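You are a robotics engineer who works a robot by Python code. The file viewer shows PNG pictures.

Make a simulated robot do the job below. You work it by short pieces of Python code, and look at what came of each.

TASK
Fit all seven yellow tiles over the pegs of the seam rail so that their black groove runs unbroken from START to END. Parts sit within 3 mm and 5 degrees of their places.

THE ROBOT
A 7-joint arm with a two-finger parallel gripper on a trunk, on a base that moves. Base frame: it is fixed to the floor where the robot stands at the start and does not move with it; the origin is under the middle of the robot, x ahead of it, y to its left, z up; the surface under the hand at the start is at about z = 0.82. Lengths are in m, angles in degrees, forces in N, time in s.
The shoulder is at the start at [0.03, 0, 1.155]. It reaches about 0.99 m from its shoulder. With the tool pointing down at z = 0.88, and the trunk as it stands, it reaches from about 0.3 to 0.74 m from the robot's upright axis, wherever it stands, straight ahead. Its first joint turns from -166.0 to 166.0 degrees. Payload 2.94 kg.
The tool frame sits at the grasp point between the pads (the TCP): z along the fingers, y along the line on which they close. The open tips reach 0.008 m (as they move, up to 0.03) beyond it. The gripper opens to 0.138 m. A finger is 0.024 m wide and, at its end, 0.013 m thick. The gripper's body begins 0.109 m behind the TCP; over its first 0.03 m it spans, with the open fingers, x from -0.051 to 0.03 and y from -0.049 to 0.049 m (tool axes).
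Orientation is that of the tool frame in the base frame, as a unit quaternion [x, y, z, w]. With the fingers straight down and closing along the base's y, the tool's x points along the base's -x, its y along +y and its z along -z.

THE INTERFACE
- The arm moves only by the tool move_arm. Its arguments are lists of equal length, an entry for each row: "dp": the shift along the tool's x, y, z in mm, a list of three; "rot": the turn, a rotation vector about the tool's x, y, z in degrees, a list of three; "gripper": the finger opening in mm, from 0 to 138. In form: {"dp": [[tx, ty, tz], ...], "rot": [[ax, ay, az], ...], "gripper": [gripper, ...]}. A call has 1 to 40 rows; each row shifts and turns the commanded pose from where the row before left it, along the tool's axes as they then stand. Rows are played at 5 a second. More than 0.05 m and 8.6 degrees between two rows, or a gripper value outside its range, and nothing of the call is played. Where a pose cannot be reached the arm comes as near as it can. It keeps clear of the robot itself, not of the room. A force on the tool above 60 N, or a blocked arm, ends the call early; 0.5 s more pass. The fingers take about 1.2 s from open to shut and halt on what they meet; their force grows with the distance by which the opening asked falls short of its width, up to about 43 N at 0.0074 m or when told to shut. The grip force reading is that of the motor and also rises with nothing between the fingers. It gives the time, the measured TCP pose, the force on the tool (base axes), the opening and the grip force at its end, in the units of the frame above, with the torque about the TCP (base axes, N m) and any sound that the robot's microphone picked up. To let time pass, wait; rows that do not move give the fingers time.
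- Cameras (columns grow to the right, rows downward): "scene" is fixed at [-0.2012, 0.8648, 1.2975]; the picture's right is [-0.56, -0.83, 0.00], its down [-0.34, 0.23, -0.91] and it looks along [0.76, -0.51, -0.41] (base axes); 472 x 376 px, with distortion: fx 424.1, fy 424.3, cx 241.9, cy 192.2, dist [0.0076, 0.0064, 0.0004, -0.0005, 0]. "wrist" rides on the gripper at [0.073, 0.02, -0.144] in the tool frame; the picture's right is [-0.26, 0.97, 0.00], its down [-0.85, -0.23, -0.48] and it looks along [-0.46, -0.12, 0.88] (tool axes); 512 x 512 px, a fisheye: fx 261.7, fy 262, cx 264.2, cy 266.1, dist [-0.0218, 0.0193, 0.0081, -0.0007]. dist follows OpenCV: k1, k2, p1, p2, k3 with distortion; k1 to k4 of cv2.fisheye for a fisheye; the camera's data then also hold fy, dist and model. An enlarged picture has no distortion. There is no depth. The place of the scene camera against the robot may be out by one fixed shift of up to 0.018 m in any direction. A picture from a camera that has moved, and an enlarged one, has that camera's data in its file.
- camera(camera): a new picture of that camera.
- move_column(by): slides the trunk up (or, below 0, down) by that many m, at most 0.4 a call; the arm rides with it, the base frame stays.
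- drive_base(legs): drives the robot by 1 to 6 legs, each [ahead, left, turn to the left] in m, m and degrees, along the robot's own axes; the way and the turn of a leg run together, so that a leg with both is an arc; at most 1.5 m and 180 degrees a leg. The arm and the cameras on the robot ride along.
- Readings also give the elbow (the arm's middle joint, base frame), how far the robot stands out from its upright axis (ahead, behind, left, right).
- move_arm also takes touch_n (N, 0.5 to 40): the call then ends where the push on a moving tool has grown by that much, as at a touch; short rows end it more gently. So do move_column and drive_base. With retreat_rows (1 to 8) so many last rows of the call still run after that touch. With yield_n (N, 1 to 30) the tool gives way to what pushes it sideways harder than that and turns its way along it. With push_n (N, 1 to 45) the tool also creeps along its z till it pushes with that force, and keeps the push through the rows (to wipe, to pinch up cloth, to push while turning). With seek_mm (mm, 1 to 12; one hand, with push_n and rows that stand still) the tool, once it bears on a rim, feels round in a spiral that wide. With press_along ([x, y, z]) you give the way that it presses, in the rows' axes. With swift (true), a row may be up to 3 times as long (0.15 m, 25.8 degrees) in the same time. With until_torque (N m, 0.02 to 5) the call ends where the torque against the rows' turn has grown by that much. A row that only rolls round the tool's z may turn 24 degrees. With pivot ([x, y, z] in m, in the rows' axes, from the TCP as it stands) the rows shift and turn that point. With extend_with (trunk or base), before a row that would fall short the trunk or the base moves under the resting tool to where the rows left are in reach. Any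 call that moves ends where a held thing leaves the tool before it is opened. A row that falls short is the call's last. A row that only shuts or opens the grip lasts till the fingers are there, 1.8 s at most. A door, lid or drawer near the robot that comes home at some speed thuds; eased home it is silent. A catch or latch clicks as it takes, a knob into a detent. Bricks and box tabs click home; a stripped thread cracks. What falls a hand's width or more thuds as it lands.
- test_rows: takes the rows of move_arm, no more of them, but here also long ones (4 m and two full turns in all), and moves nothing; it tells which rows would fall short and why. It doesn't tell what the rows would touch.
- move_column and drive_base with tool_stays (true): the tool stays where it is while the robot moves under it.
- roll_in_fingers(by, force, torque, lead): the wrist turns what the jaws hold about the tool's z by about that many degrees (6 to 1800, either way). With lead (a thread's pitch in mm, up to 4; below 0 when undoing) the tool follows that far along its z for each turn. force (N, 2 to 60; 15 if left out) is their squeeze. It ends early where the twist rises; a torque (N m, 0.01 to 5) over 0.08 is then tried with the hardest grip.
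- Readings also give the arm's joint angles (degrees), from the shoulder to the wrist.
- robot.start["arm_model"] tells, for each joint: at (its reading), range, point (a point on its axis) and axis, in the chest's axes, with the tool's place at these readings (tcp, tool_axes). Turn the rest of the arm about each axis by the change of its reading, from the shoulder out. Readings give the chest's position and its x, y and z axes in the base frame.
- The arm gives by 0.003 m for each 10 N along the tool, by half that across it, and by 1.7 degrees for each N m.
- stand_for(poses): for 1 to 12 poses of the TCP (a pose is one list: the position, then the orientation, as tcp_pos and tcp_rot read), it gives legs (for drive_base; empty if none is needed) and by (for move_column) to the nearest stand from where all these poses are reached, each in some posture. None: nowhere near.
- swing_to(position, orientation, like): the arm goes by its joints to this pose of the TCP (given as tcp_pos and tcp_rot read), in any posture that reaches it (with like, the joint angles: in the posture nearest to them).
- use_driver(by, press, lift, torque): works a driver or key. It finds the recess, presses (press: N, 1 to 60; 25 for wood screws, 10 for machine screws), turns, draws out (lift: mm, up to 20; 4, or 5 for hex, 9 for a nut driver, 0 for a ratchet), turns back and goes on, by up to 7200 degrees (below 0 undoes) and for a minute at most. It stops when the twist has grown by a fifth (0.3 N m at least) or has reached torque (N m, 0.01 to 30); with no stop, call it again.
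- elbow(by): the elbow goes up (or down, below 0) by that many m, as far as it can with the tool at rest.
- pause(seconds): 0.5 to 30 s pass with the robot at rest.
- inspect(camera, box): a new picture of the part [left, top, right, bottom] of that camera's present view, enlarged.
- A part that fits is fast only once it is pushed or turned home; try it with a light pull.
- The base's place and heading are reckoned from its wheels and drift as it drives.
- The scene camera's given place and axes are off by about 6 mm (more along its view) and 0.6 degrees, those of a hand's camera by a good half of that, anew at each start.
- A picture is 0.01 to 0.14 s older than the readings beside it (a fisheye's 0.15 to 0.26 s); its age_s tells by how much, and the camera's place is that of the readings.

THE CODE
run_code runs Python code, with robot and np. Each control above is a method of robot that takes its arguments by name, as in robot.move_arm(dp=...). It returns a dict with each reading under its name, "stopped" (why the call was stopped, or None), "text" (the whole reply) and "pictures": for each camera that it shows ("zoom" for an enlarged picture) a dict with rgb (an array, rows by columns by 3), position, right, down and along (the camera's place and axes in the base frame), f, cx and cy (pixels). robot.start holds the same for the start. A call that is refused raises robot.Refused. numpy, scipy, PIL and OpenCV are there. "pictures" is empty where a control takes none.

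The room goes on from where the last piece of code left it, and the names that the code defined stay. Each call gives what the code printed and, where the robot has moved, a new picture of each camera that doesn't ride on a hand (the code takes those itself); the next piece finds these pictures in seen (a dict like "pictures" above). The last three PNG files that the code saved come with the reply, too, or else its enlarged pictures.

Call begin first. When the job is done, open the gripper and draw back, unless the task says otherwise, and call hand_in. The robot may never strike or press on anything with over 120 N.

Request:
begin()

```text
The code runs in /workdir/runs/start0.
t: 0.0
tcp_pos: [0.3175, 0.3301, 1.0693]
tcp_rot: [-0.001, 1.0, 0.0, 0.0]
wrist_force: [0.0, -0.1, -0.2]
torque: [-0.06, 0.01, 0.0]
width: 0.1383
finger_force: 0.0
joint angles: [-22.1, 16.1, 31.4, 107.6, -9.7, 58.9, 57.6]
elbow: [0.1373, 0.066, 1.4899]
trunk travel left (down, up): [-0.375, 0.079]
robot x, y, heading: [-0.0001, 0.0035, 0.2]
stands out: [0.368, 0.283, 0.422, 0.283]
chest position: [0.0, 0.0004, 1.1544]
chest axes: [[1.0, 0.0, 0.0], [0.0, 1.0, 0.0], [0.0, 0.0, 1.0]]
at 0 s; pictures: scene
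```

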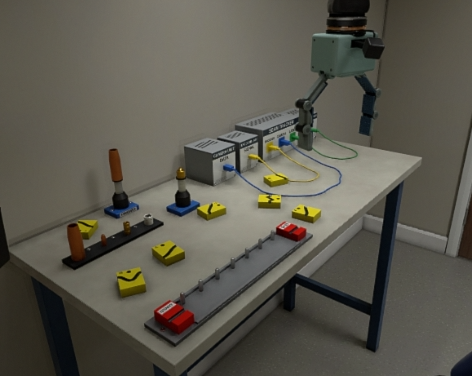

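```python
import numpy as np, cv2
from PIL import Image
print(robot.start.keys())
print(robot.start['arm_model'])
print(robot.start['text'])
w=robot.camera(camera='wrist')
print(w['text'])
p=w['pictures']['wrist']
print({k:v for k,v in p.items() if k!='rgb'})
Image.fromarray(p['rgb']).resize((1024,1024),Image.LANCZOS).save('w0.png')
z=robot.inspect(camera='scene',box=[50,130,350,360])
print(z['text'])
p=z['pictures']['zoom']
print({k:v for k,v in p.items() if k!='rgb'}, p['rgb'].shape)
Image.fromarray(p['rgb']).save('z0.png')
```

```text
dict_keys(['stopped', 'text', 't', 'tcp_pos', 'tcp_rot', 'wrist_force', 'torque', 'width', 'finger_force', 'joint angles', 'elbow', 'trunk travel left (down, up)', 'robot x, y, heading', 'stands out', 'chest position', 'chest axes', 'pictures', 'arm_model'])
{'at': [-22.12, 16.14, 31.42, 107.59, -9.74, 58.91, 57.59], 'range': [[-164.0, 164.0], [-84.0, 118.0], [-147.0, 147.0], [2.0, 147.0], [-164.0, 164.0], [-115.0, 115.0], [-172.0, 172.0]], 'point': [[0.03, 0.0, -0.14], [0.03, 0.0, 0.0], [0.0578, 0.0113, 0.1037], [0.142, 0.0648, 0.3377], [0.2076, 0.1573, 0.3087], [0.3168, 0.3294, 0.1858], [0.3168, 0.3294, 0.1158]], 'axis': [[0.0, 0.0, -1.0], [-0.3766, 0.9264, 0.0], [0.2575, 0.1047, 0.9606], [-0.7852, 0.602, 0.1449], [0.459, 0.723, -0.5164], [-0.8442, 0.536, 0.0], [0.0, 0.0, -1.0]], 'slides': [False, False, False, False, False, False, False], 'tcp': [0.3168, 0.3294, -0.0862], 'tool_axes': [[-1.0, 0.0, 0.0], [0.0, 1.0, 0.0], [0.0, 0.0, -1.0]]}
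t: 0.0
tcp_pos: [0.3175, 0.3301, 1.0693]
tcp_rot: [-0.001, 1.0, 0.0, 0.0]
wrist_force: [0.0, -0.1, -0.2]
torque: [-0.06, 0.01, 0.0]
width: 0.1383
finger_force: 0.0
joint angles: [-22.1, 16.1, 31.4, 107.6, -9.7, 58.9, 57.6]
elbow: [0.1373, 0.066, 1.4899]
trunk travel left (down, up): [-0.375, 0.079]
robot x, y, heading: [-0.0001, 0.0035, 0.2]
stands out: [0.368, 0.283, 0.422, 0.283]
chest position: [0.0, 0.0004, 1.1544]
chest axes: [[1.0, 0.0, 0.0], [0.0, 1.0, 0.0], [0.0, 0.0, 1.0]]
taken
{'position': array([0.2444, 0.3487, 1.2131]), 'right': array([2.626e-01, 9.649e-01, 4.000e-04]), 'down': array([ 0.8486, -0.2311,  0.4759]), 'along': array([ 0.4593, -0.1246, -0.8795]), 'f': 261.7, 'cx': 264.2, 'cy': 266.1, 'fy': 262.0, 'dist': array([-0.0218,  0.0193,  0.0081, -0.0007]), 'model': 'fisheye', 'age_s': 0.246}
1.58 times; it has an f, cx and cy of its own
{'position': array([-0.2012,  0.8648,  1.2975]), 'right': array([-0.5556, -0.8314,  0.    ]), 'down': array([-0.3427,  0.2291, -0.9111]), 'along': array([ 0.7575, -0.5062, -0.4122]), 'f': 668.5, 'cx': 301.5, 'cy': 105.1, 'age_s': 0.097} (376, 472, 3)
at 0 s; pictures: w0.png, z0.png
```

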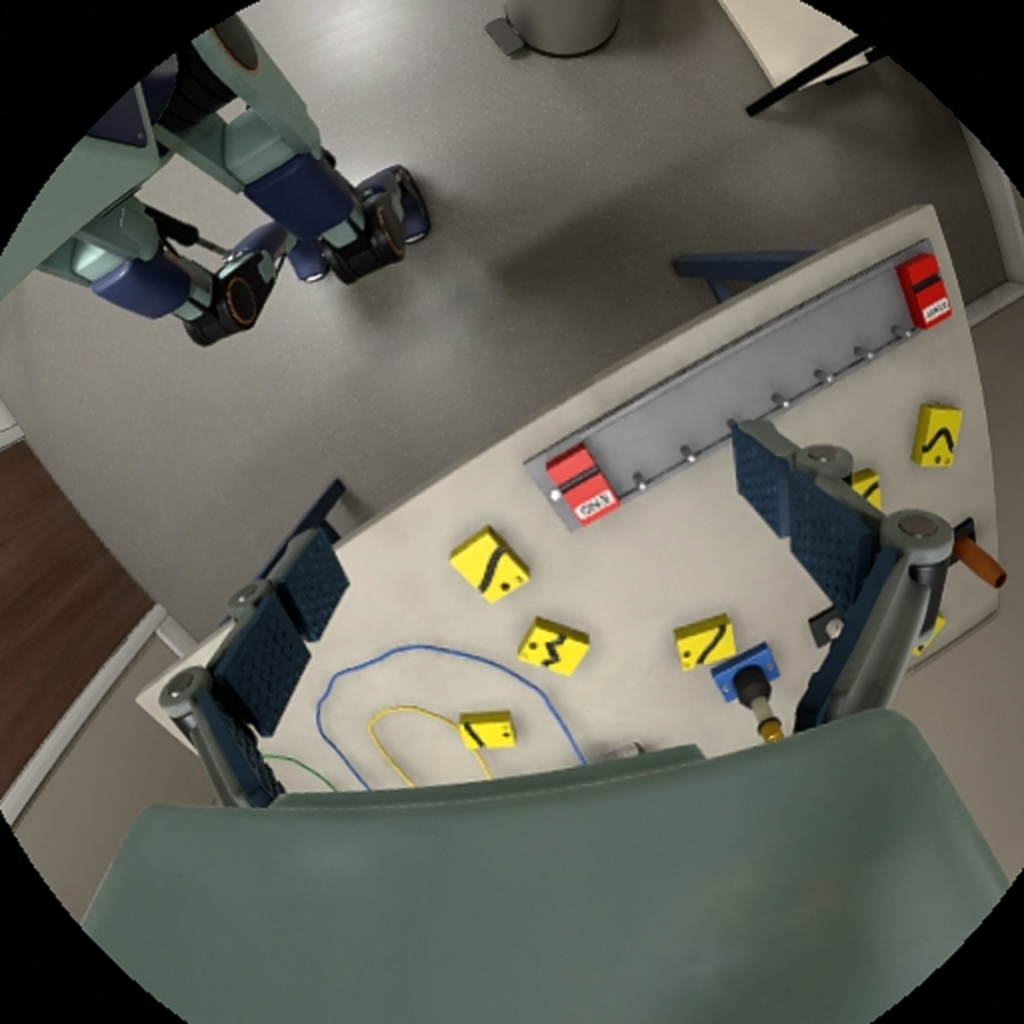

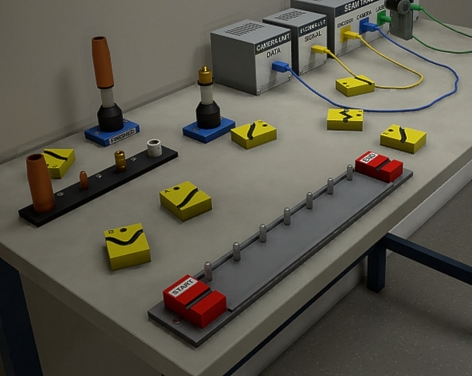

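```python
from scipy.spatial.transform import Rotation as R
def ray(p,u,v):
    f=p['f']; fy=p.get('fy',f)
    pts=np.array([[[u,v]]],float)
    K=np.array([[f,0,p['cx']],[0,fy,p['cy']],[0,0,1]])
    if p.get('model')=='fisheye':
        n=cv2.fisheye.undistortPoints(pts,K,np.array(p['dist'],float))[0,0]
    elif 'dist' in p:
        n=cv2.undistortPoints(pts,K,np.array(p['dist'],float))[0,0]
    else:
        n=np.array([(u-p['cx'])/f,(v-p['cy'])/fy])
    d=n[0]*np.array(p['right'])+n[1]*np.array(p['down'])+np.array(p['along'])
    return d/np.linalg.norm(d)
def onz(p,u,v,z):
    d=ray(p,u,v); o=np.array(p['position']); return o+d*(z-o[2])/d[2]
def proj(p,X):
    X=np.atleast_2d(X)-np.array(p['position'])
    c=np.stack([X@np.array(p['right']),X@np.array(p['down']),X@np.array(p['along'])],1)
    f=p['f']; fy=p.get('fy',f)
    if p.get('model')=='fisheye':
        r=np.hypot(c[:,0],c[:,1]); th=np.arctan2(r,c[:,2]); k=p['dist']
        td=th*(1+k[0]*th**2+k[1]*th**4+k[2]*th**6+k[3]*th**8)
        s=td/np.maximum(r,1e-12)
        return np.stack([f*c[:,0]*s+p['cx'],fy*c[:,1]*s+p['cy']],1)
    x=c[:,0]/c[:,2]; y=c[:,1]/c[:,2]
    if 'dist' in p:
        k=p['dist']; r2=x*x+y*y; rad=1+k[0]*r2+k[1]*r2**2+k[4]*r2**3
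        x,y=x*rad+2*k[2]*x*y+k[3]*(r2+2*x*x), y*rad+k[2]*(r2+2*y*y)+2*k[3]*x*y
    return np.stack([f*x+p['cx'],fy*y+p['cy']],1)
S0=robot.start['pictures']['scene']; W0=w['pictures']['wrist']
for n,(u,v) in dict(a=(131,279),b=(168,250),c=(85,227),d=(211,209),e=(269,200),f=(276,179),g=(306,212),start=(174,314),end=(291,230)).items():
    print(n,onz(S0,u,v,0.835).round(3))
for n,(u,v) in dict(a=(936,436),d=(705,640),e=(553,647),f=(487,729),g=(489,565),start=(925,290),end=(583,484)).items():
    print(n,onz(W0,u/2,v/2,0.835).round(3))
ims=[]
for box in ([65,205,195,310],[185,160,325,240],[135,215,320,350]):
    z=robot.inspect(camera='scene',box=box); ims.append(z['pictures']['zoom'])
for i,p in enumerate(ims):
    Image.fromarray(p['rgb']).resize((p['rgb'].shape[1]*2,p['rgb'].shape[0]*2),Image.LANCZOS).save(f'z{i}.png')
```

```text
a [0.442 0.677 0.835]
b [0.495 0.58  0.835]
c [0.687 0.693 0.835]
d [0.608 0.414 0.835]
e [0.57  0.266 0.835]
f [0.671 0.166 0.835]
g [0.468 0.233 0.835]
start [0.313 0.654 0.835]
end [0.42  0.319 0.835]
a [0.443 0.693 0.835]
d [0.604 0.431 0.835]
e [0.568 0.285 0.835]
f [0.668 0.186 0.835]
g [0.464 0.254 0.835]
start [0.305 0.68  0.835]
end [0.412 0.348 0.835]
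at 0 s; pictures: z0.png, z1.png, z2.png
```

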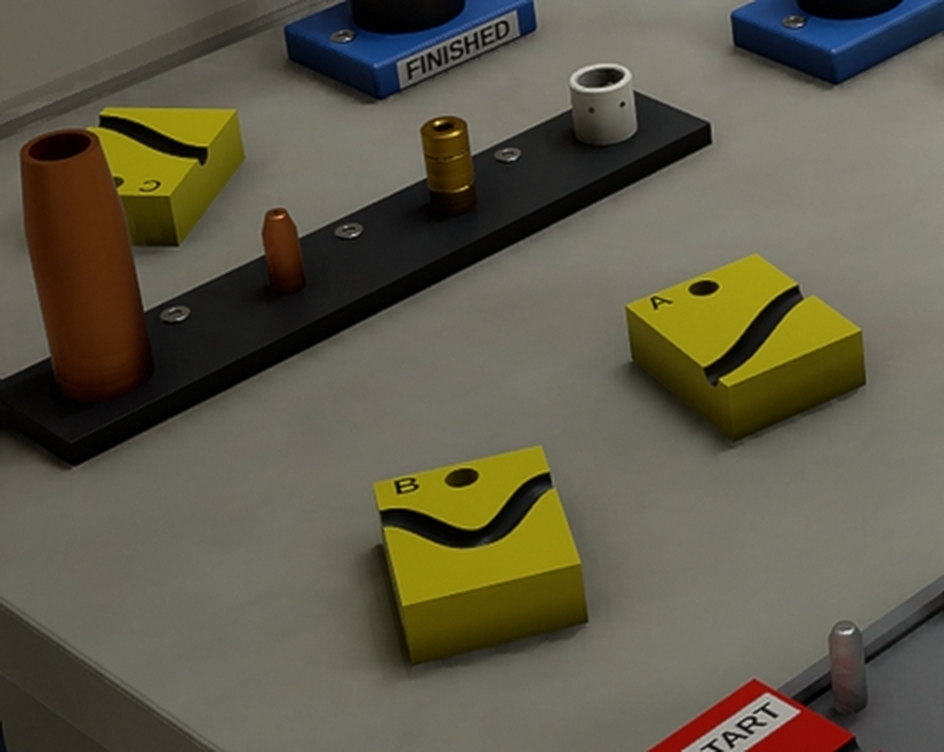

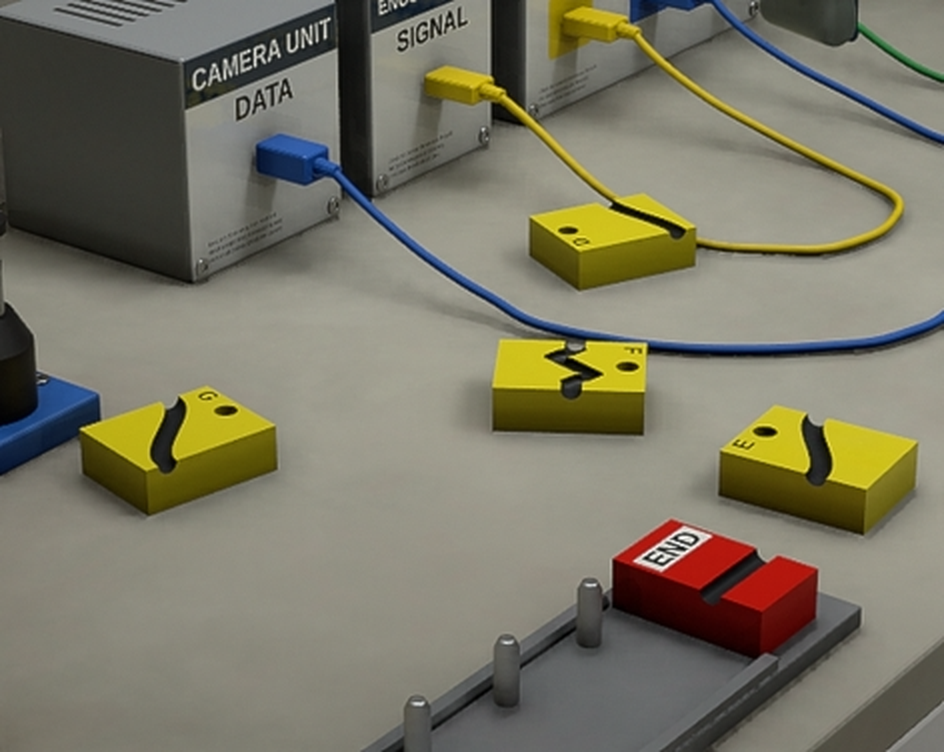

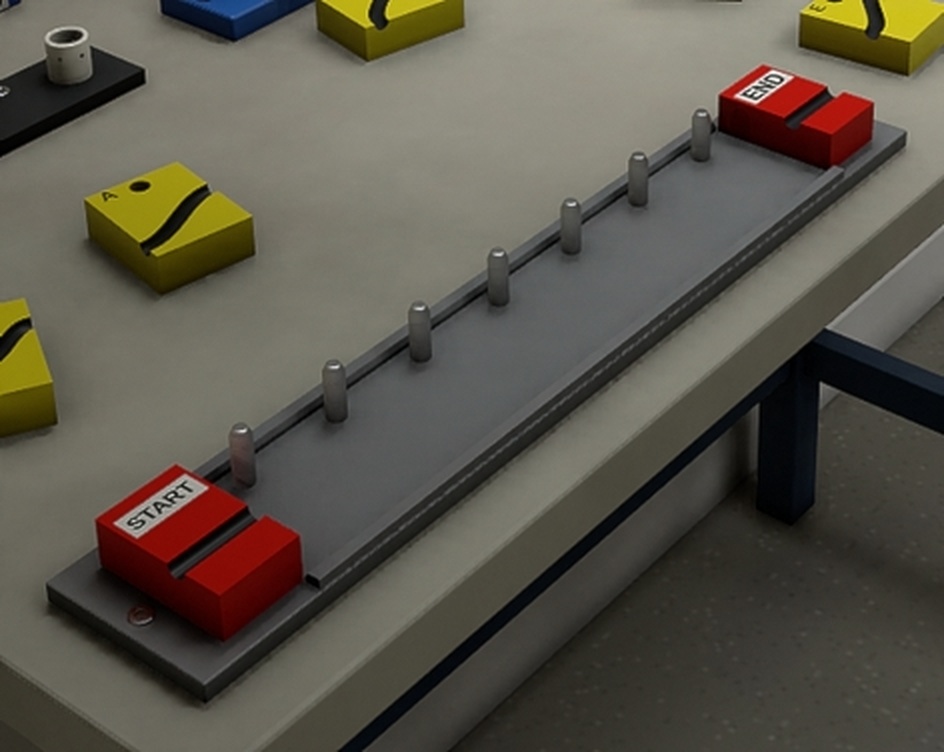

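```python
for (u,v) in [(931,204),(760,287),(600,378),(440,478),(340,545),(137,697),(998,610),(985,400)]:
    print((u,v),onz(W0,u/2,v/2,0.82).round(3))
for (u,v) in [(174,368),(422,156),(300,258),(9,243),(360,146)]:
    print((u,v),onz(S0,u,v,0.82).round(3))
def pose():
    r=robot.pause(seconds=0.5)
    return r
r=pose(); print(r['text'])
```

```text
(931, 204) [0.231 0.711 0.82 ]
(760, 287) [0.289 0.522 0.82 ]
(600, 378) [0.335 0.381 0.82 ]
(440, 478) [0.382 0.236 0.82 ]
(340, 545) [0.417 0.125 0.82 ]
(137, 697) [ 0.561 -0.319  0.82 ]
(998, 610) [0.734 0.879 0.82 ]
(985, 400) [0.425 0.779 0.82 ]
(174, 368) [0.225 0.696 0.82 ]
(422, 156) [ 0.585 -0.389  0.82 ]
(300, 258) [0.341 0.36  0.82 ]
(9, 243) [0.735 0.843 0.82 ]
(360, 146) [ 0.775 -0.299  0.82 ]
t: 0.5
tcp_pos: [0.3174, 0.3301, 1.0692]
tcp_rot: [-0.001, 1.0, 0.0, 0.0]
wrist_force: [0.2, 0.2, 0.4]
mean force: [0.25, -0.03, 0.01]
torque: [-0.02, -0.01, 0.02]
width: 0.1383
finger_force: 0.0
joint angles: [-22.1, 16.1, 31.4, 107.6, -9.7, 58.9, 57.6]
elbow: [0.1373, 0.066, 1.4899]
trunk travel left (down, up): [-0.375, 0.079]
robot x, y, heading: [-0.0001, 0.0035, 0.2]
stands out: [0.368, 0.283, 0.422, 0.283]
chest position: [0.0, 0.0004, 1.1544]
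chest axes: [[1.0, 0.0, 0.0], [0.0, 1.0, 0.0], [0.0, 0.0, 1.0]]
at 1 s; pictures: scene
```

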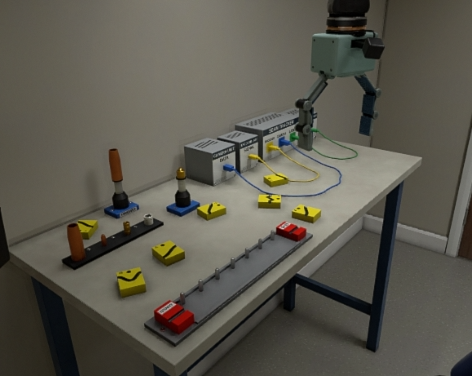

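```python
print('bin',onz(W0,565/2,55/2,0).round(3), 'pedal',onz(W0,510/2,55/2,0.02).round(3))
print('other table leg',onz(W0,750/2,112/2,0).round(3),'corner',onz(W0,775/2,88/2,0.75).round(3))
print('table leg',onz(W0,675/2,265/2,0).round(3),onz(W0,340/2,485/2,0).round(3))
print('feet',onz(W0,425/2,235/2,0).round(3),onz(W0,312/2,280/2,0).round(3))
def Rdown(yaw):  # tool x = -(cos yaw, sin yaw), tool y = left of yaw
    return R.from_euler('z',yaw,degrees=True)*R.from_quat([0,1,0,0])
P=[[0.687,0.70,0.84]+list(Rdown(18).as_quat()),[0.668,0.18,0.84]+list(Rdown(18).as_quat()),[0.36,0.51,0.84]+list(Rdown(108).as_quat())]
print(robot.stand_for(poses=P)['text'])
print(robot.stand_for(poses=P[:1])['text'])
```

```text
bin [-0.252  0.568  0.   ] pedal [-0.274  0.449  0.02 ]
other table leg [-0.05   0.959  0.   ] corner [0.11  0.614 0.75 ]
table leg [0.298 0.681 0.   ] [ 0.611 -0.265  0.   ]
feet [0.089 0.152 0.   ] [ 0.092 -0.138  0.   ]
legs: [[0.3, 0.3, 0.0]]
by: -0.3
legs: [[0.225, 0.3, 0.0], [0.0, 0.0, 15.0]]
by: 0.0
at 1 s; pictures: scene
```

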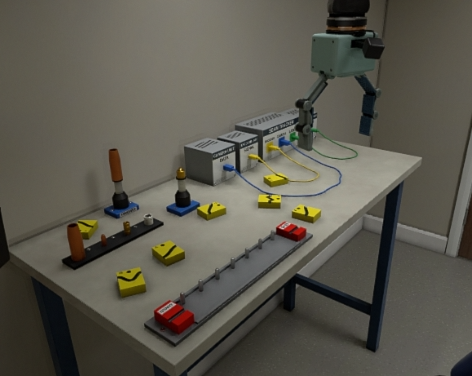

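```python
z=robot.inspect(camera='wrist',box=[220,0,500,160]); p=z['pictures']['zoom']
Image.fromarray(p['rgb']).resize((p['rgb'].shape[1]*2,p['rgb'].shape[0]*2),Image.LANCZOS).save('z0.png')
print({k:v for k,v in p.items() if k!='rgb'}, p['rgb'].shape)
z=robot.inspect(camera='wrist',box=[0,0,260,200]); p=z['pictures']['zoom']
Image.fromarray(p['rgb']).resize((p['rgb'].shape[1]*2,p['rgb'].shape[0]*2),Image.LANCZOS).save('z1.png')
```

```text
{'position': array([0.2444, 0.3487, 1.2131]), 'right': array([2.627e-01, 9.649e-01, 3.000e-04]), 'down': array([ 0.8487, -0.2312,  0.4757]), 'along': array([ 0.4591, -0.1246, -0.8796]), 'f': 212.2, 'cx': 56.8, 'cy': 454.8, 'age_s': 0.257} (512, 512, 3)
at 1 s; pictures: z0.png, z1.png
```

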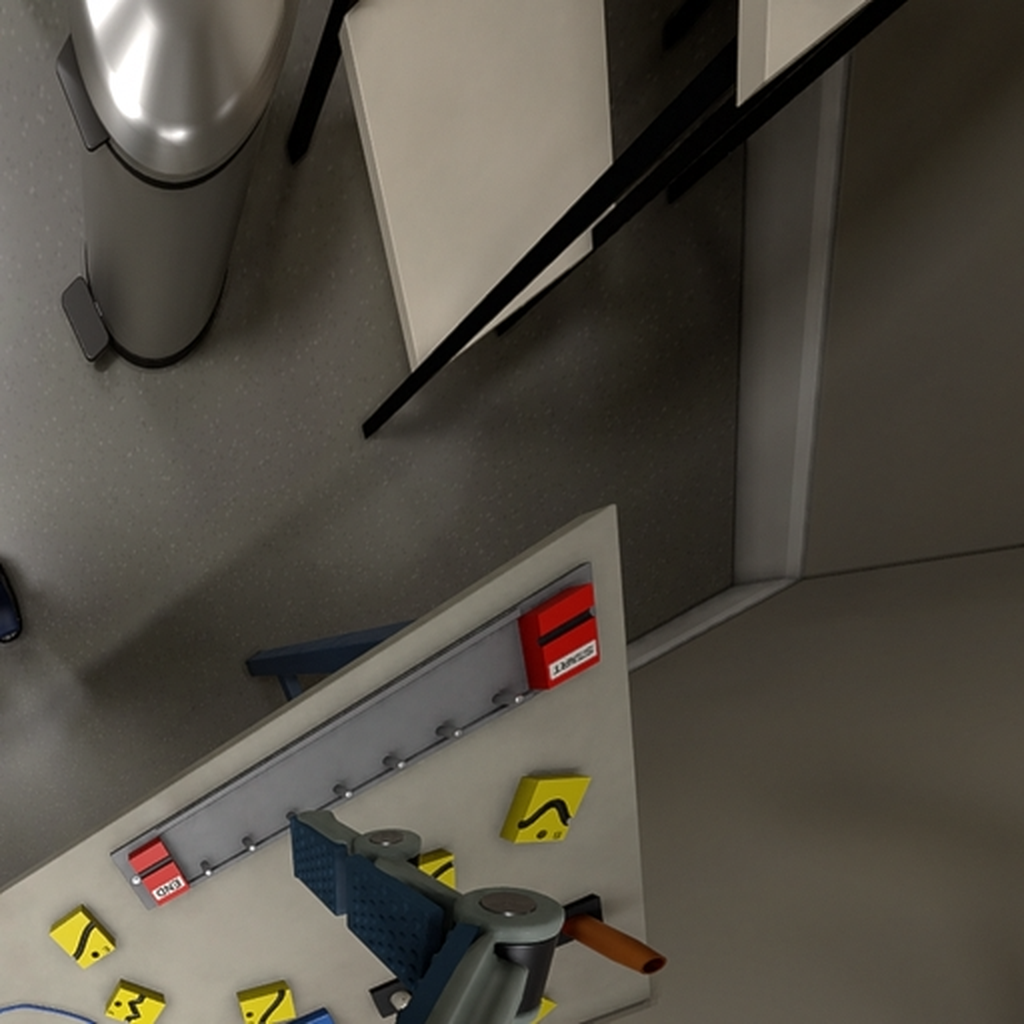

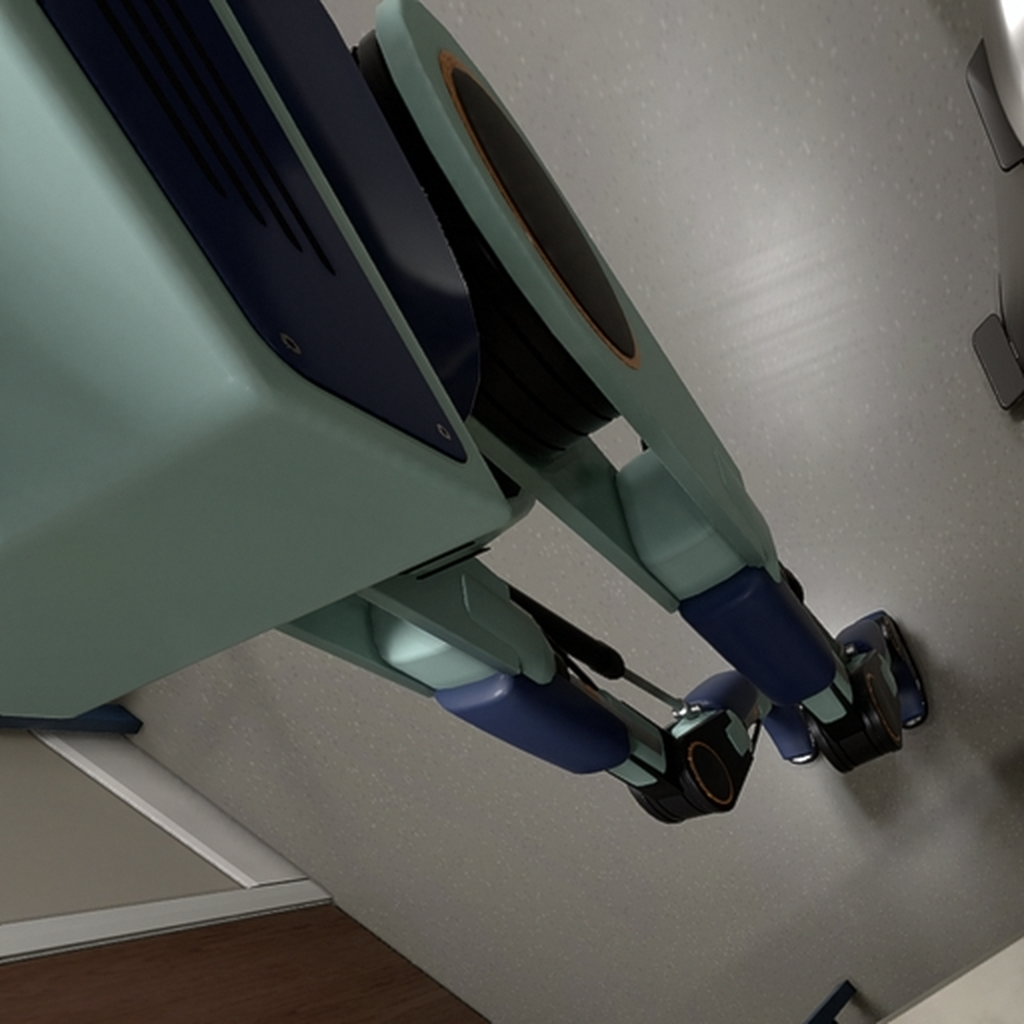

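```python
r=robot.drive_base(legs=[[0,0,17.5],[0.11,0,0],[0,0.29,0]])
print(r['text'])
w=robot.camera(camera='wrist'); W1=w['pictures']['wrist']
Image.fromarray(W1['rgb']).resize((1024,1024),Image.LANCZOS).save('w0.png')
```

```text
t: 5.5
tcp_pos: [0.2137, 0.7191, 1.0696]
tcp_rot: [-0.159, 0.987, -0.001, 0.0]
wrist_force: [-0.2, -0.1, 0.5]
torque: [0.02, 0.01, -0.02]
width: 0.1383
finger_force: 0.0
joint angles: [-22.1, 16.2, 31.4, 107.6, -9.8, 58.9, 57.6]
elbow: [0.1304, 0.4151, 1.4909]
trunk travel left (down, up): [-0.375, 0.079]
robot x, y, heading: [0.0176, 0.3083, 18.2]
stands out: [0.368, 0.283, 0.422, 0.283]
chest position: [0.0158, 0.3077, 1.1547]
chest axes: [[0.9499, 0.3126, 0.0], [-0.3126, 0.9499, 0.0002], [0.0001, -0.0002, 1.0]]
at 5 s; pictures: scene, w0.png
```

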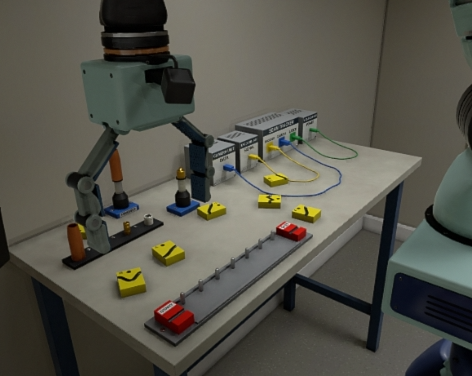

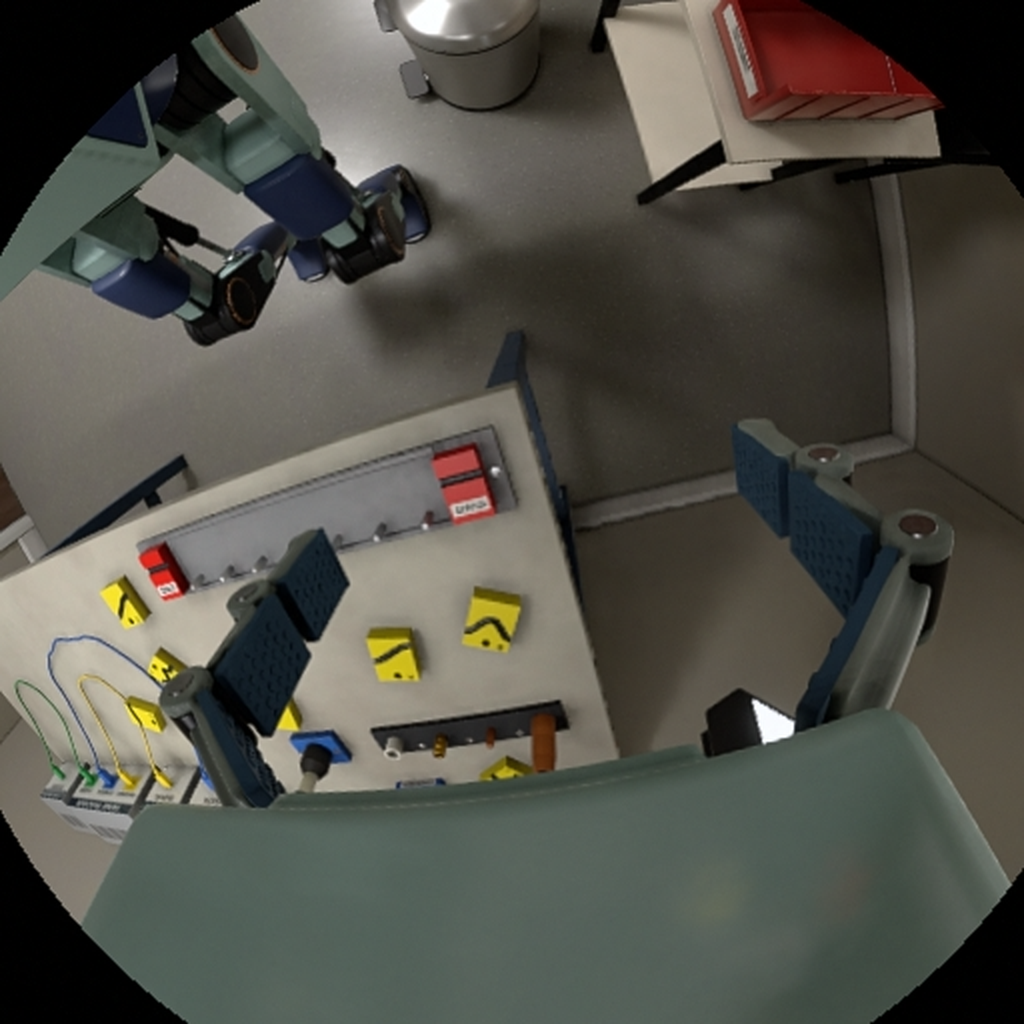

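```python
import pickle
ST={}
def upd(r):
    ST['p']=np.array(r['tcp_pos'],float); ST['R']=R.from_quat(r['tcp_rot']); ST['r']=r
    return r
upd(r); ST['g']=138.0
def brief(r=None):
    r=r or ST['r']
    e=(R.from_quat(r['tcp_rot'])*R.from_quat([0,1,0,0]).inv()).as_euler('xyz',degrees=True)
    print('t',r['t'],'p',r['tcp_pos'],'eul',e.round(2),'F',r.get('mean force',r['wrist_force']),'T',r['torque'],'w',r['width'],'ff',r['finger_force'],'J',r['joint angles'],'stop',r['stopped'])
def mkrows(p0,R0,p1,R1,step=0.03,astep=6.0,ease=True):
    d=np.array(p1)-p0; rv=(R0.inv()*R1).as_rotvec(); ang=np.degrees(np.linalg.norm(rv))
    n=max(1,int(np.ceil(max(np.linalg.norm(d)/step,ang/astep))))
    if ease and n>=3:
        wts=np.ones(n+2); wts[0]=wts[-1]=0.35; wts[1]=wts[-2]=0.75
    else: wts=np.ones(n)
    wts/=wts.sum()
    dp=[];rot=[];Rc=R0
    for a in wts:
        dp.append((Rc.inv().apply(d*a)*1000).tolist()); rot.append(np.degrees(rv*a).tolist()); Rc=Rc*R.from_rotvec(rv*a)
    return dp,rot
def goto(p=None,Rt=None,g=None,step=0.03,astep=6.0,test=False,**kw):
    p=ST['p'] if p is None else np.array(p,float); Rt=ST['R'] if Rt is None else Rt
    if g is None: g=ST['g']
    dp,rot=mkrows(ST['p'],ST['R'],p,Rt,step,astep)
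    if test:
        if len(dp)>40: dp,rot=mkrows(ST['p'],ST['R'],p,Rt,0.05,10)
        return robot.test_rows(dp=dp,rot=rot,gripper=[g]*len(dp))
    ST['g']=g
    for i in range(0,len(dp),40):
        r=upd(robot.move_arm(dp=dp[i:i+40],rot=rot[i:i+40],gripper=[g]*len(dp[i:i+40]),**kw))
        if r['stopped']: print('STOPPED',r['stopped']); break
    return r
def rest(s=0.5): return upd(robot.pause(seconds=s))
def snap():
    p=robot.camera(camera='wrist')['pictures']['wrist']; p['tp']=ST['p'].copy(); p['tR']=ST['R']; return p
def zoom(box,cam='wrist'):
    p=robot.inspect(camera=cam,box=[int(b) for b in box])['pictures']['zoom']; p['tp']=ST['p'].copy(); p['tR']=ST['R']; return p
def save(p,name,s=2):
    a=p['rgb'] if isinstance(p,dict) else p
    Image.fromarray(a).resize((int(a.shape[1]*s),int(a.shape[0]*s)),Image.LANCZOS).save(name)
YAW=18.0
def T(n,t,z):
    c,s=np.cos(np.radians(YAW)),np.sin(np.radians(YAW)); return np.array([n*c-t*s,n*s+t*c,z])
def NT(p):
    c,s=np.cos(np.radians(YAW)),np.sin(np.radians(YAW)); p=np.array(p); return np.stack([p[...,0]*c+p[...,1]*s,-p[...,0]*s+p[...,1]*c,p[...,2]],-1)
print(goto(T(0.55,0.38,1.0),Rdown(18),test=True)['text'])
r=goto(T(0.55,0.38,1.0),Rdown(18)); print(r['text'])
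rest(); brief()
V1=snap(); save(V1,'w0.png'); print({k:v for k,v in V1.items() if k!='rgb'})
```

```text
every row is in reach
t: 8.2
tcp_pos: [0.4054, 0.5339, 0.9997]
tcp_rot: [-0.159, 0.987, 0.0, 0.0]
wrist_force: [0.3, -1.0, 0.8]
torque: [0.01, 0.01, 0.01]
width: 0.1383
finger_force: 0.0
joint angles: [4.1, 18.8, 19.3, 115.5, -8.2, 47.0, 19.9]
elbow: [0.1827, 0.3631, 1.4842]
joints allow a turn about the tool's z of: [210.0, -240.0]
trunk travel left (down, up): [-0.375, 0.079]
robot x, y, heading: [0.0175, 0.3085, 18.2]
stands out: [0.492, 0.283, 0.283, 0.283]
chest position: [0.0157, 0.3081, 1.1547]
chest axes: [[0.9499, 0.3126, 0.0], [-0.3126, 0.9499, 0.0], [0.0, 0.0, 1.0]]
t 8.7 p [0.405, 0.534, 0.9997] eul [-0.11  0.02 18.3 ] F [-0.2, -0.08, 0.17] T [-0.02, -0.01, 0.02] w 0.1383 ff 0.0 J [4.0, 18.7, 19.3, 115.6, -8.4, 46.9, 20.1] stop None
{'position': array([0.3305, 0.5275, 1.1444]), 'right': array([-5.300e-02,  9.986e-01, -8.000e-04]), 'down': array([0.8782, 0.047 , 0.476 ]), 'along': array([ 0.4754,  0.0245, -0.8794]), 'f': 261.7, 'cx': 264.2, 'cy': 266.1, 'fy': 262.0, 'dist': array([-0.0218,  0.0193,  0.0081, -0.0007]), 'model': 'fisheye', 'age_s': 0.25, 'tp': array([0.405 , 0.534 , 0.9997]), 'tR': Rotation.from_matrix(array([[-9.49410226e-01, -3.14038407e-01,  3.18174678e-04],
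                            [-3.14038407e-01,  9.49408225e-01, -1.97508432e-03],
                            [ 3.18174678e-04, -1.97508432e-03, -9.99997999e-01]]))}
at 9 s; pictures: scene, w0.png
```

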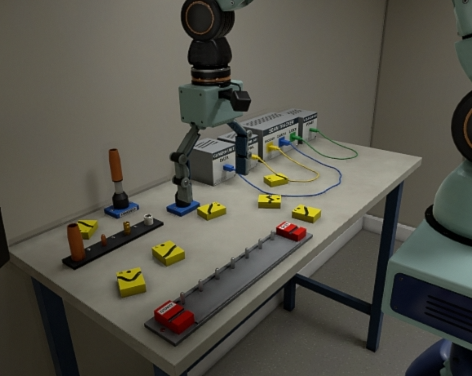

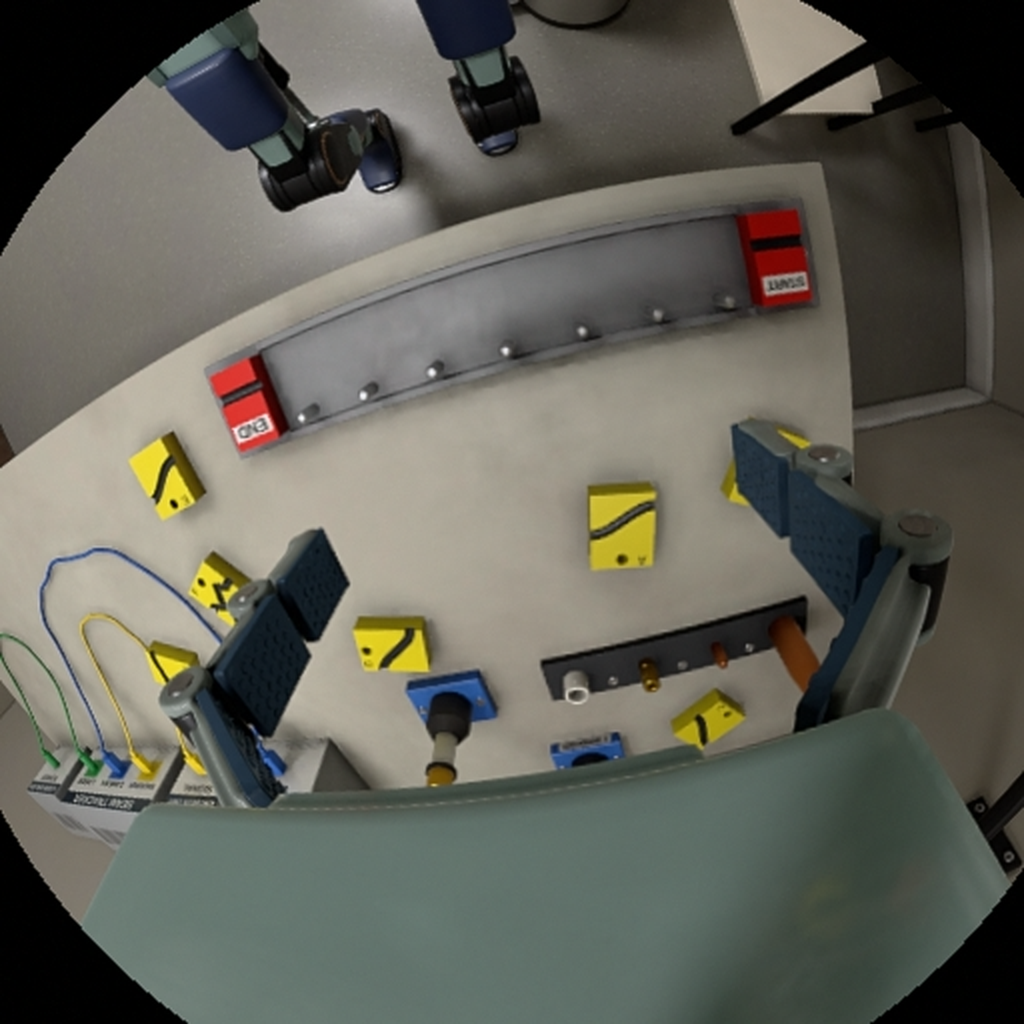

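```python
def zoomat(X,half=0.045,minbox=84):
    full=ST.get('full')
    X=np.array(X); c=np.array([X+np.array([a,b,0])*half for a in(-1,1) for b in(-1,1)])
    uv=proj(full,c); lo=uv.min(0); hi=uv.max(0); m=(lo+hi)/2; s=max((hi-lo).max(),minbox)/2
    box=[max(0,m[0]-s),max(0,m[1]-s),min(511,m[0]+s),min(511,m[1]+s)]
    return zoom(box)
def look():
    rest(); ST['full']=snap(); return ST['full']
def ortho(p,C,half=0.045,res=0.0002,yaw=None,hy=None):
    # picture as the robot sees the table: up = ahead (yaw), right = to the right
    yaw=YAW if yaw is None else yaw
    a=np.array([np.cos(np.radians(yaw)),np.sin(np.radians(yaw)),0]); l=np.array([-a[1],a[0],0])
    nx=int(round(2*half/res)); ny=int(round(2*(hy or half)/res))
    jj,ii=np.meshgrid(np.arange(nx),np.arange(ny))
    X=np.array(C)+(-(ii-(ny-1)/2)*res)[...,None]*a+(-(jj-(nx-1)/2)*res)[...,None]*l
    uv=proj(p,X.reshape(-1,3)).reshape(ny,nx,2).astype(np.float32)
    return cv2.remap(p['rgb'],uv[...,0],uv[...,1],cv2.INTER_CUBIC)
def tri(obs):
    A=np.zeros((3,3));b=np.zeros(3)
    for p,u,v in obs:
        d=ray(p,u,v);M=np.eye(3)-np.outer(d,d);A+=M;b+=M@np.array(p['position'])
    X=np.linalg.solve(A,b); return X
for n,o in dict(nozzle=[(S0,73,226),(W1,543/2,770/2)],torch2=[(S0,181,170),(V1,440/2,785/2)],Ahole=[(W1,397/2,673/2),(V1,622/2,559/2)],white=[(W1,393/2,750/2),(V1,576/2,691/2)],peg1=[(W1,426/2,524/2),(V1,729/2,301/2)]).items():
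    print(n,NT(tri(o)).round(4))
print('finished base',NT(onz(S0,122,208,0.83)).round(3), 'top', NT(onz(S0,114,150,0.95)).round(3))
ST['full']=V1
o=ortho(V1,T(0.68,0.28,0.838),half=0.38,hy=0.28,res=0.0007); save(o,'o.png',1)
TP={}
for n,(u,v) in dict(A=(622,527),E=(167,476),G=(391,646),C=(708,718),F=(222,588),D=(172,665)).items():
    TP[n]=onz(V1,u/2,v/2,0.838)
TP['B']=onz(W1,491/2,622/2,0.838)
for n in sorted(TP): print(n,NT(TP[n]).round(3))
```

```text
nozzle [0.7373 0.5445 0.9271]
torch2 [0.7398 0.2685 0.9503]
Ahole [0.6725 0.4132 0.8381]
white [0.7855 0.3567 0.8432]
peg1 [0.5152 0.5082 0.8486]
finished base [0.889 0.331 0.83 ] top [0.968 0.278 0.95 ]
A [0.65  0.418 0.838]
B [0.629 0.527 0.838]
C [0.868 0.466 0.838]
D [ 0.691 -0.022  0.838]
E [0.521 0.106 0.838]
F [0.623 0.101 0.838]
G [0.708 0.225 0.838]
at 9 s; pictures: o.png
```

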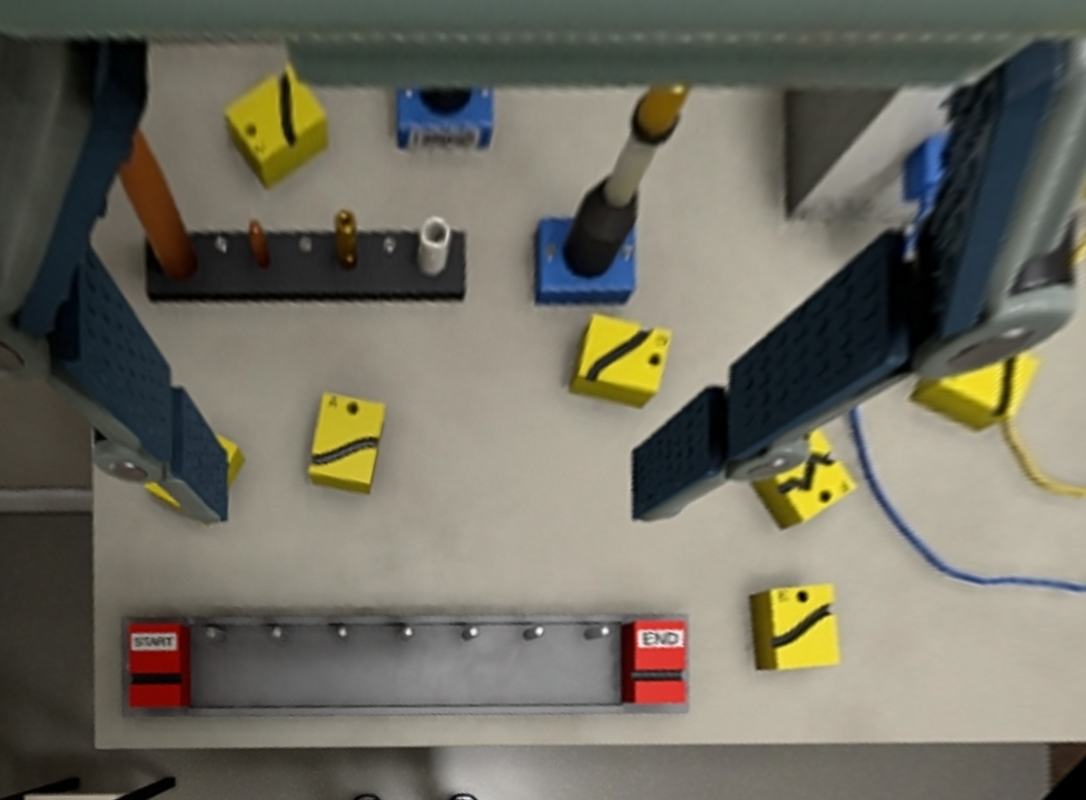

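```python
TP['S']=T(0.492,0.548,0.845); TP['N']=T(0.492,0.20,0.845)
VIEWS=[]
def survey(names,half=0.042):
    f=look(); d={'full':f}
    for n in names:
        d[n]=zoomat(TP[n],half)
    VIEWS.append(d); brief(); return d
goto(T(0.62,0.47,0.98),Rdown(18)); survey('ABSCG')
goto(T(0.60,0.30,0.98),Rdown(18)); survey('ANGEF')
goto(T(0.62,0.07,0.98),Rdown(18)); survey('DEFNG')
rows=[]
for d in VIEWS:
    rows.append(np.hstack([ortho(d[n],TP[n],0.045,0.0003) for n in d if n!='full']))
save(np.vstack(rows),'o.png',1)
```

```text
t 10.8 p [0.4453, 0.6377, 0.9788] eul [ 0.02  0.11 17.61] F [-0.27, -0.29, -0.08] T [0.01, -0.01, 0.0] w 0.1383 ff 0.1 J [-6.8, 32.8, 18.1, 96.9, -12.3, 52.2, 30.3] stop None
t 13.3 p [0.4792, 0.4711, 0.9802] eul [ 0.11 -0.02 17.83] F [0.05, -0.07, 0.25] T [0.01, 0.03, -0.04] w 0.1383 ff 0.0 J [13.6, 25.6, 17.9, 108.5, -10.2, 47.3, 10.0] stop None
t 16.3 p [0.5673, 0.2565, 0.9794] eul [ 0.17 -0.38 18.3 ] F [-0.32, 0.14, -0.22] T [0.02, -0.02, -0.01] w 0.1383 ff 0.1 J [34.5, 33.9, 13.1, 94.1, -8.9, 52.9, -18.3] stop None
at 16 s; pictures: scene, o.png
```

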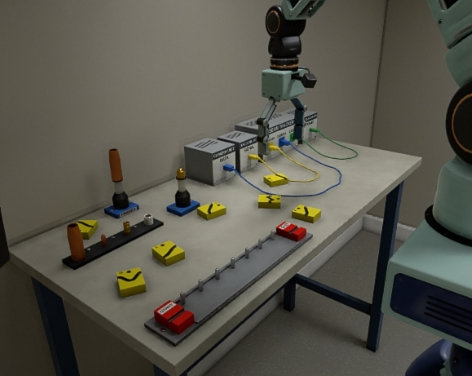

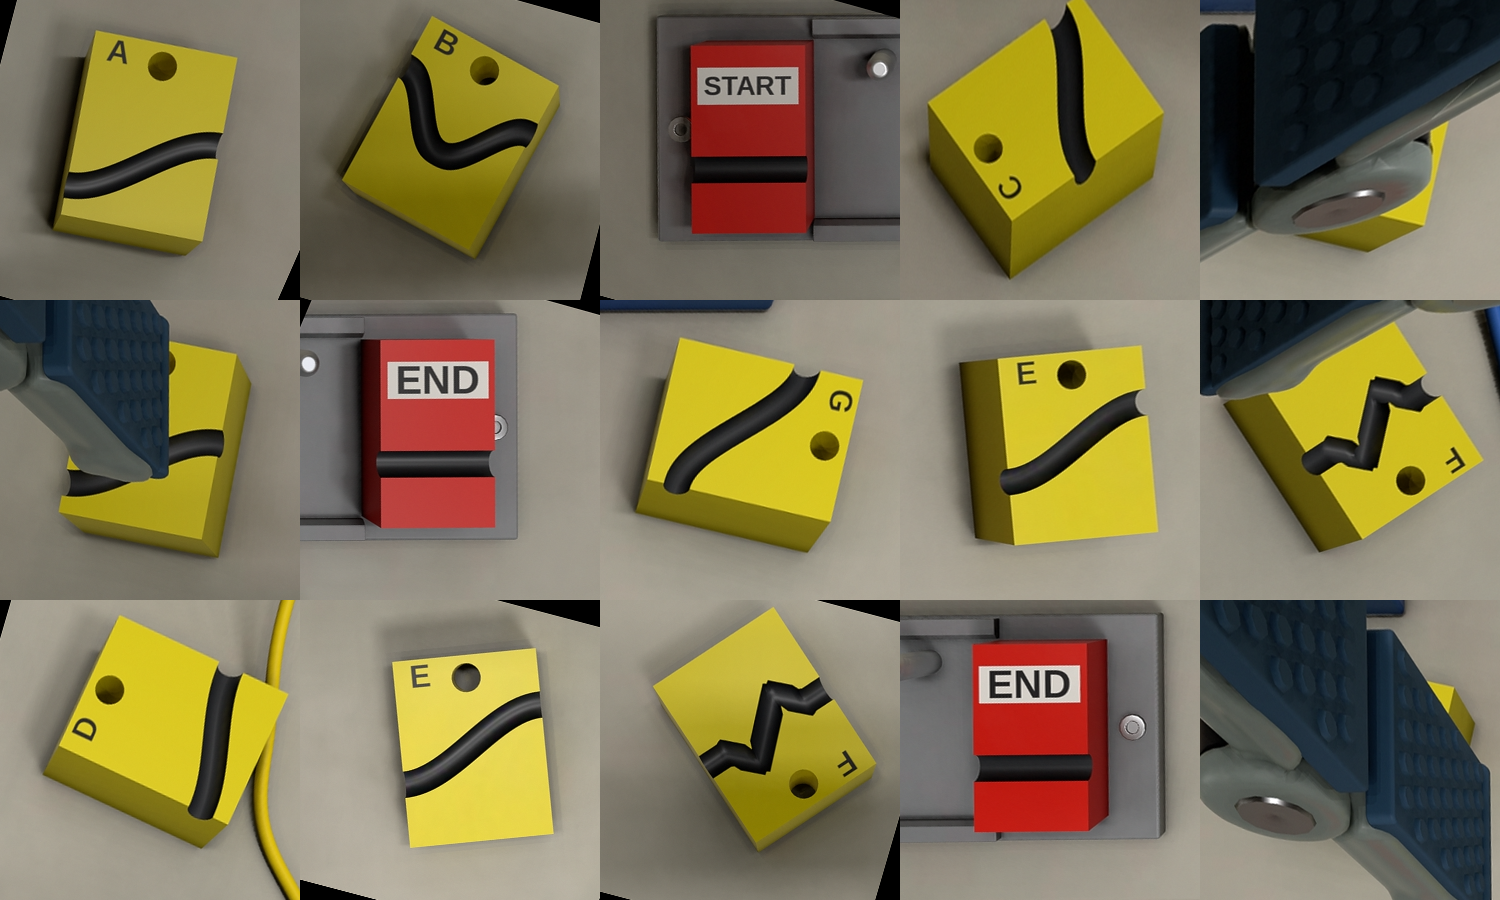

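```python
for i in range(7): TP['p%d'%(i+1)]=T(0.5135,0.5075-0.0452*i,0.849)
def visible(names):
    f=ST['full']; out=[]
    for n in names:
        u,v=proj(f,TP[n])[0]
        if 40<u<470 and 40<v<365: out.append(n)
    return out
ALL=list('ABCDEFGSN')+['p%d'%i for i in range(1,8)]
def survey2(names=ALL):
    f=look(); d={'full':f}
    for n in visible(names):
        if np.linalg.norm(TP[n]-f['position'])<0.36:
            d[n]=zoomat(TP[n],0.042 if n[0]!='p' else 0.015)
    VIEWS.append(d); brief(); print(list(d)); return d
goto(T(0.55,0.14,0.94),Rdown(18+90)); survey2()
goto(T(0.54,0.30,0.93),Rdown(18+90)); survey2()
goto(T(0.56,0.46,0.93),Rdown(18+90)); survey2()
goto(T(0.58,0.44,0.93),Rdown(18)); survey2()
goto(T(0.56,0.44,0.93),Rdown(18-90)); survey2()
goto(T(0.54,0.28,0.93),Rdown(18-90)); survey2()
goto(T(0.55,0.10,0.94),Rdown(18-90)); survey2()
save(np.vstack([np.hstack([VIEWS[i]['full']['rgb'] for i in (3,4,5)]),np.hstack([VIEWS[i]['full']['rgb'] for i in (7,8,9)])]),'o.png',1)
```

```text
t 20.5 p [0.4802, 0.3034, 0.9406] eul [  0.12   0.23 107.57] F [0.24, -0.17, 0.16] T [0.02, -0.01, -0.03] w 0.1383 ff 0.0 J [48.2, 30.3, 34.5, 114.8, -25.5, 42.4, -87.6] stop None
['full', 'D', 'E', 'F', 'G', 'N', 'p5', 'p6', 'p7']
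t 23.1 p [0.4207, 0.4509, 0.93] eul [  0.45  -0.24 108.14] F [-0.37, -0.36, 0.12] T [0.02, -0.01, 0.02] w 0.1383 ff 0.0 J [30.1, 28.1, 36.7, 122.2, -26.8, 38.2, -64.8] stop None
['full', 'A', 'F', 'G', 'N', 'p2', 'p3', 'p4', 'p5', 'p6', 'p7']
t 25.6 p [0.3885, 0.6101, 0.9291] eul [-3.2000e-01  5.0000e-02  1.0814e+02] F [-0.28, -0.1, -0.47] T [-0.01, -0.02, 0.02] w 0.1383 ff 0.0 J [6.2, 33.9, 35.1, 112.1, -28.5, 42.5, -44.0] stop None
['full', 'A', 'B', 'G', 'S', 'p1', 'p2', 'p3', 'p4', 'p5']
t 30.1 p [0.417, 0.5999, 0.9323] eul [ 0.23 -0.04 18.3 ] F [0.78, 0.12, -0.02] T [0.02, 0.02, -0.03] w 0.1383 ff 0.0 J [-8.6, 31.3, 12.7, 108.7, -9.9, 41.0, 27.0] stop None
['full', 'A', 'B', 'S', 'N', 'p1', 'p2', 'p3', 'p4', 'p5', 'p6', 'p7']
t 34.5 p [0.3949, 0.5912, 0.93] eul [ -0.19  -0.13 -72.02] F [-0.05, -0.09, -0.29] T [0.01, 0.02, 0.02] w 0.1383 ff 0.1 J [-27.2, 28.8, -8.8, 113.0, 6.6, 38.7, 104.5] stop None
['full', 'A', 'B', 'S', 'p1', 'p2', 'p3', 'p4', 'p5', 'p6']
t 37.0 p [0.4256, 0.4346, 0.9285] eul [ -0.19  -0.13 -72.02] F [0.05, -0.14, -0.21] T [-0.02, -0.03, 0.02] w 0.1383 ff 0.2 J [-8.7, 24.0, -11.2, 122.4, 7.7, 34.3, 82.3] stop None
['full', 'A', 'E', 'F', 'G', 'N', 'p2', 'p3', 'p4', 'p5', 'p6', 'p7']
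t 39.7 p [0.4925, 0.2642, 0.9403] eul [ 2.500e-01  4.000e-02 -7.202e+01] F [0.18, -0.27, 0.04] T [0.03, -0.01, 0.0] w 0.1383 ff 0.0 J [15.6, 28.3, -11.5, 111.9, 8.8, 40.4, 57.7] stop None
['full', 'D', 'E', 'F', 'G', 'N', 'p6', 'p7']
at 40 s; pictures: scene, o.png
```

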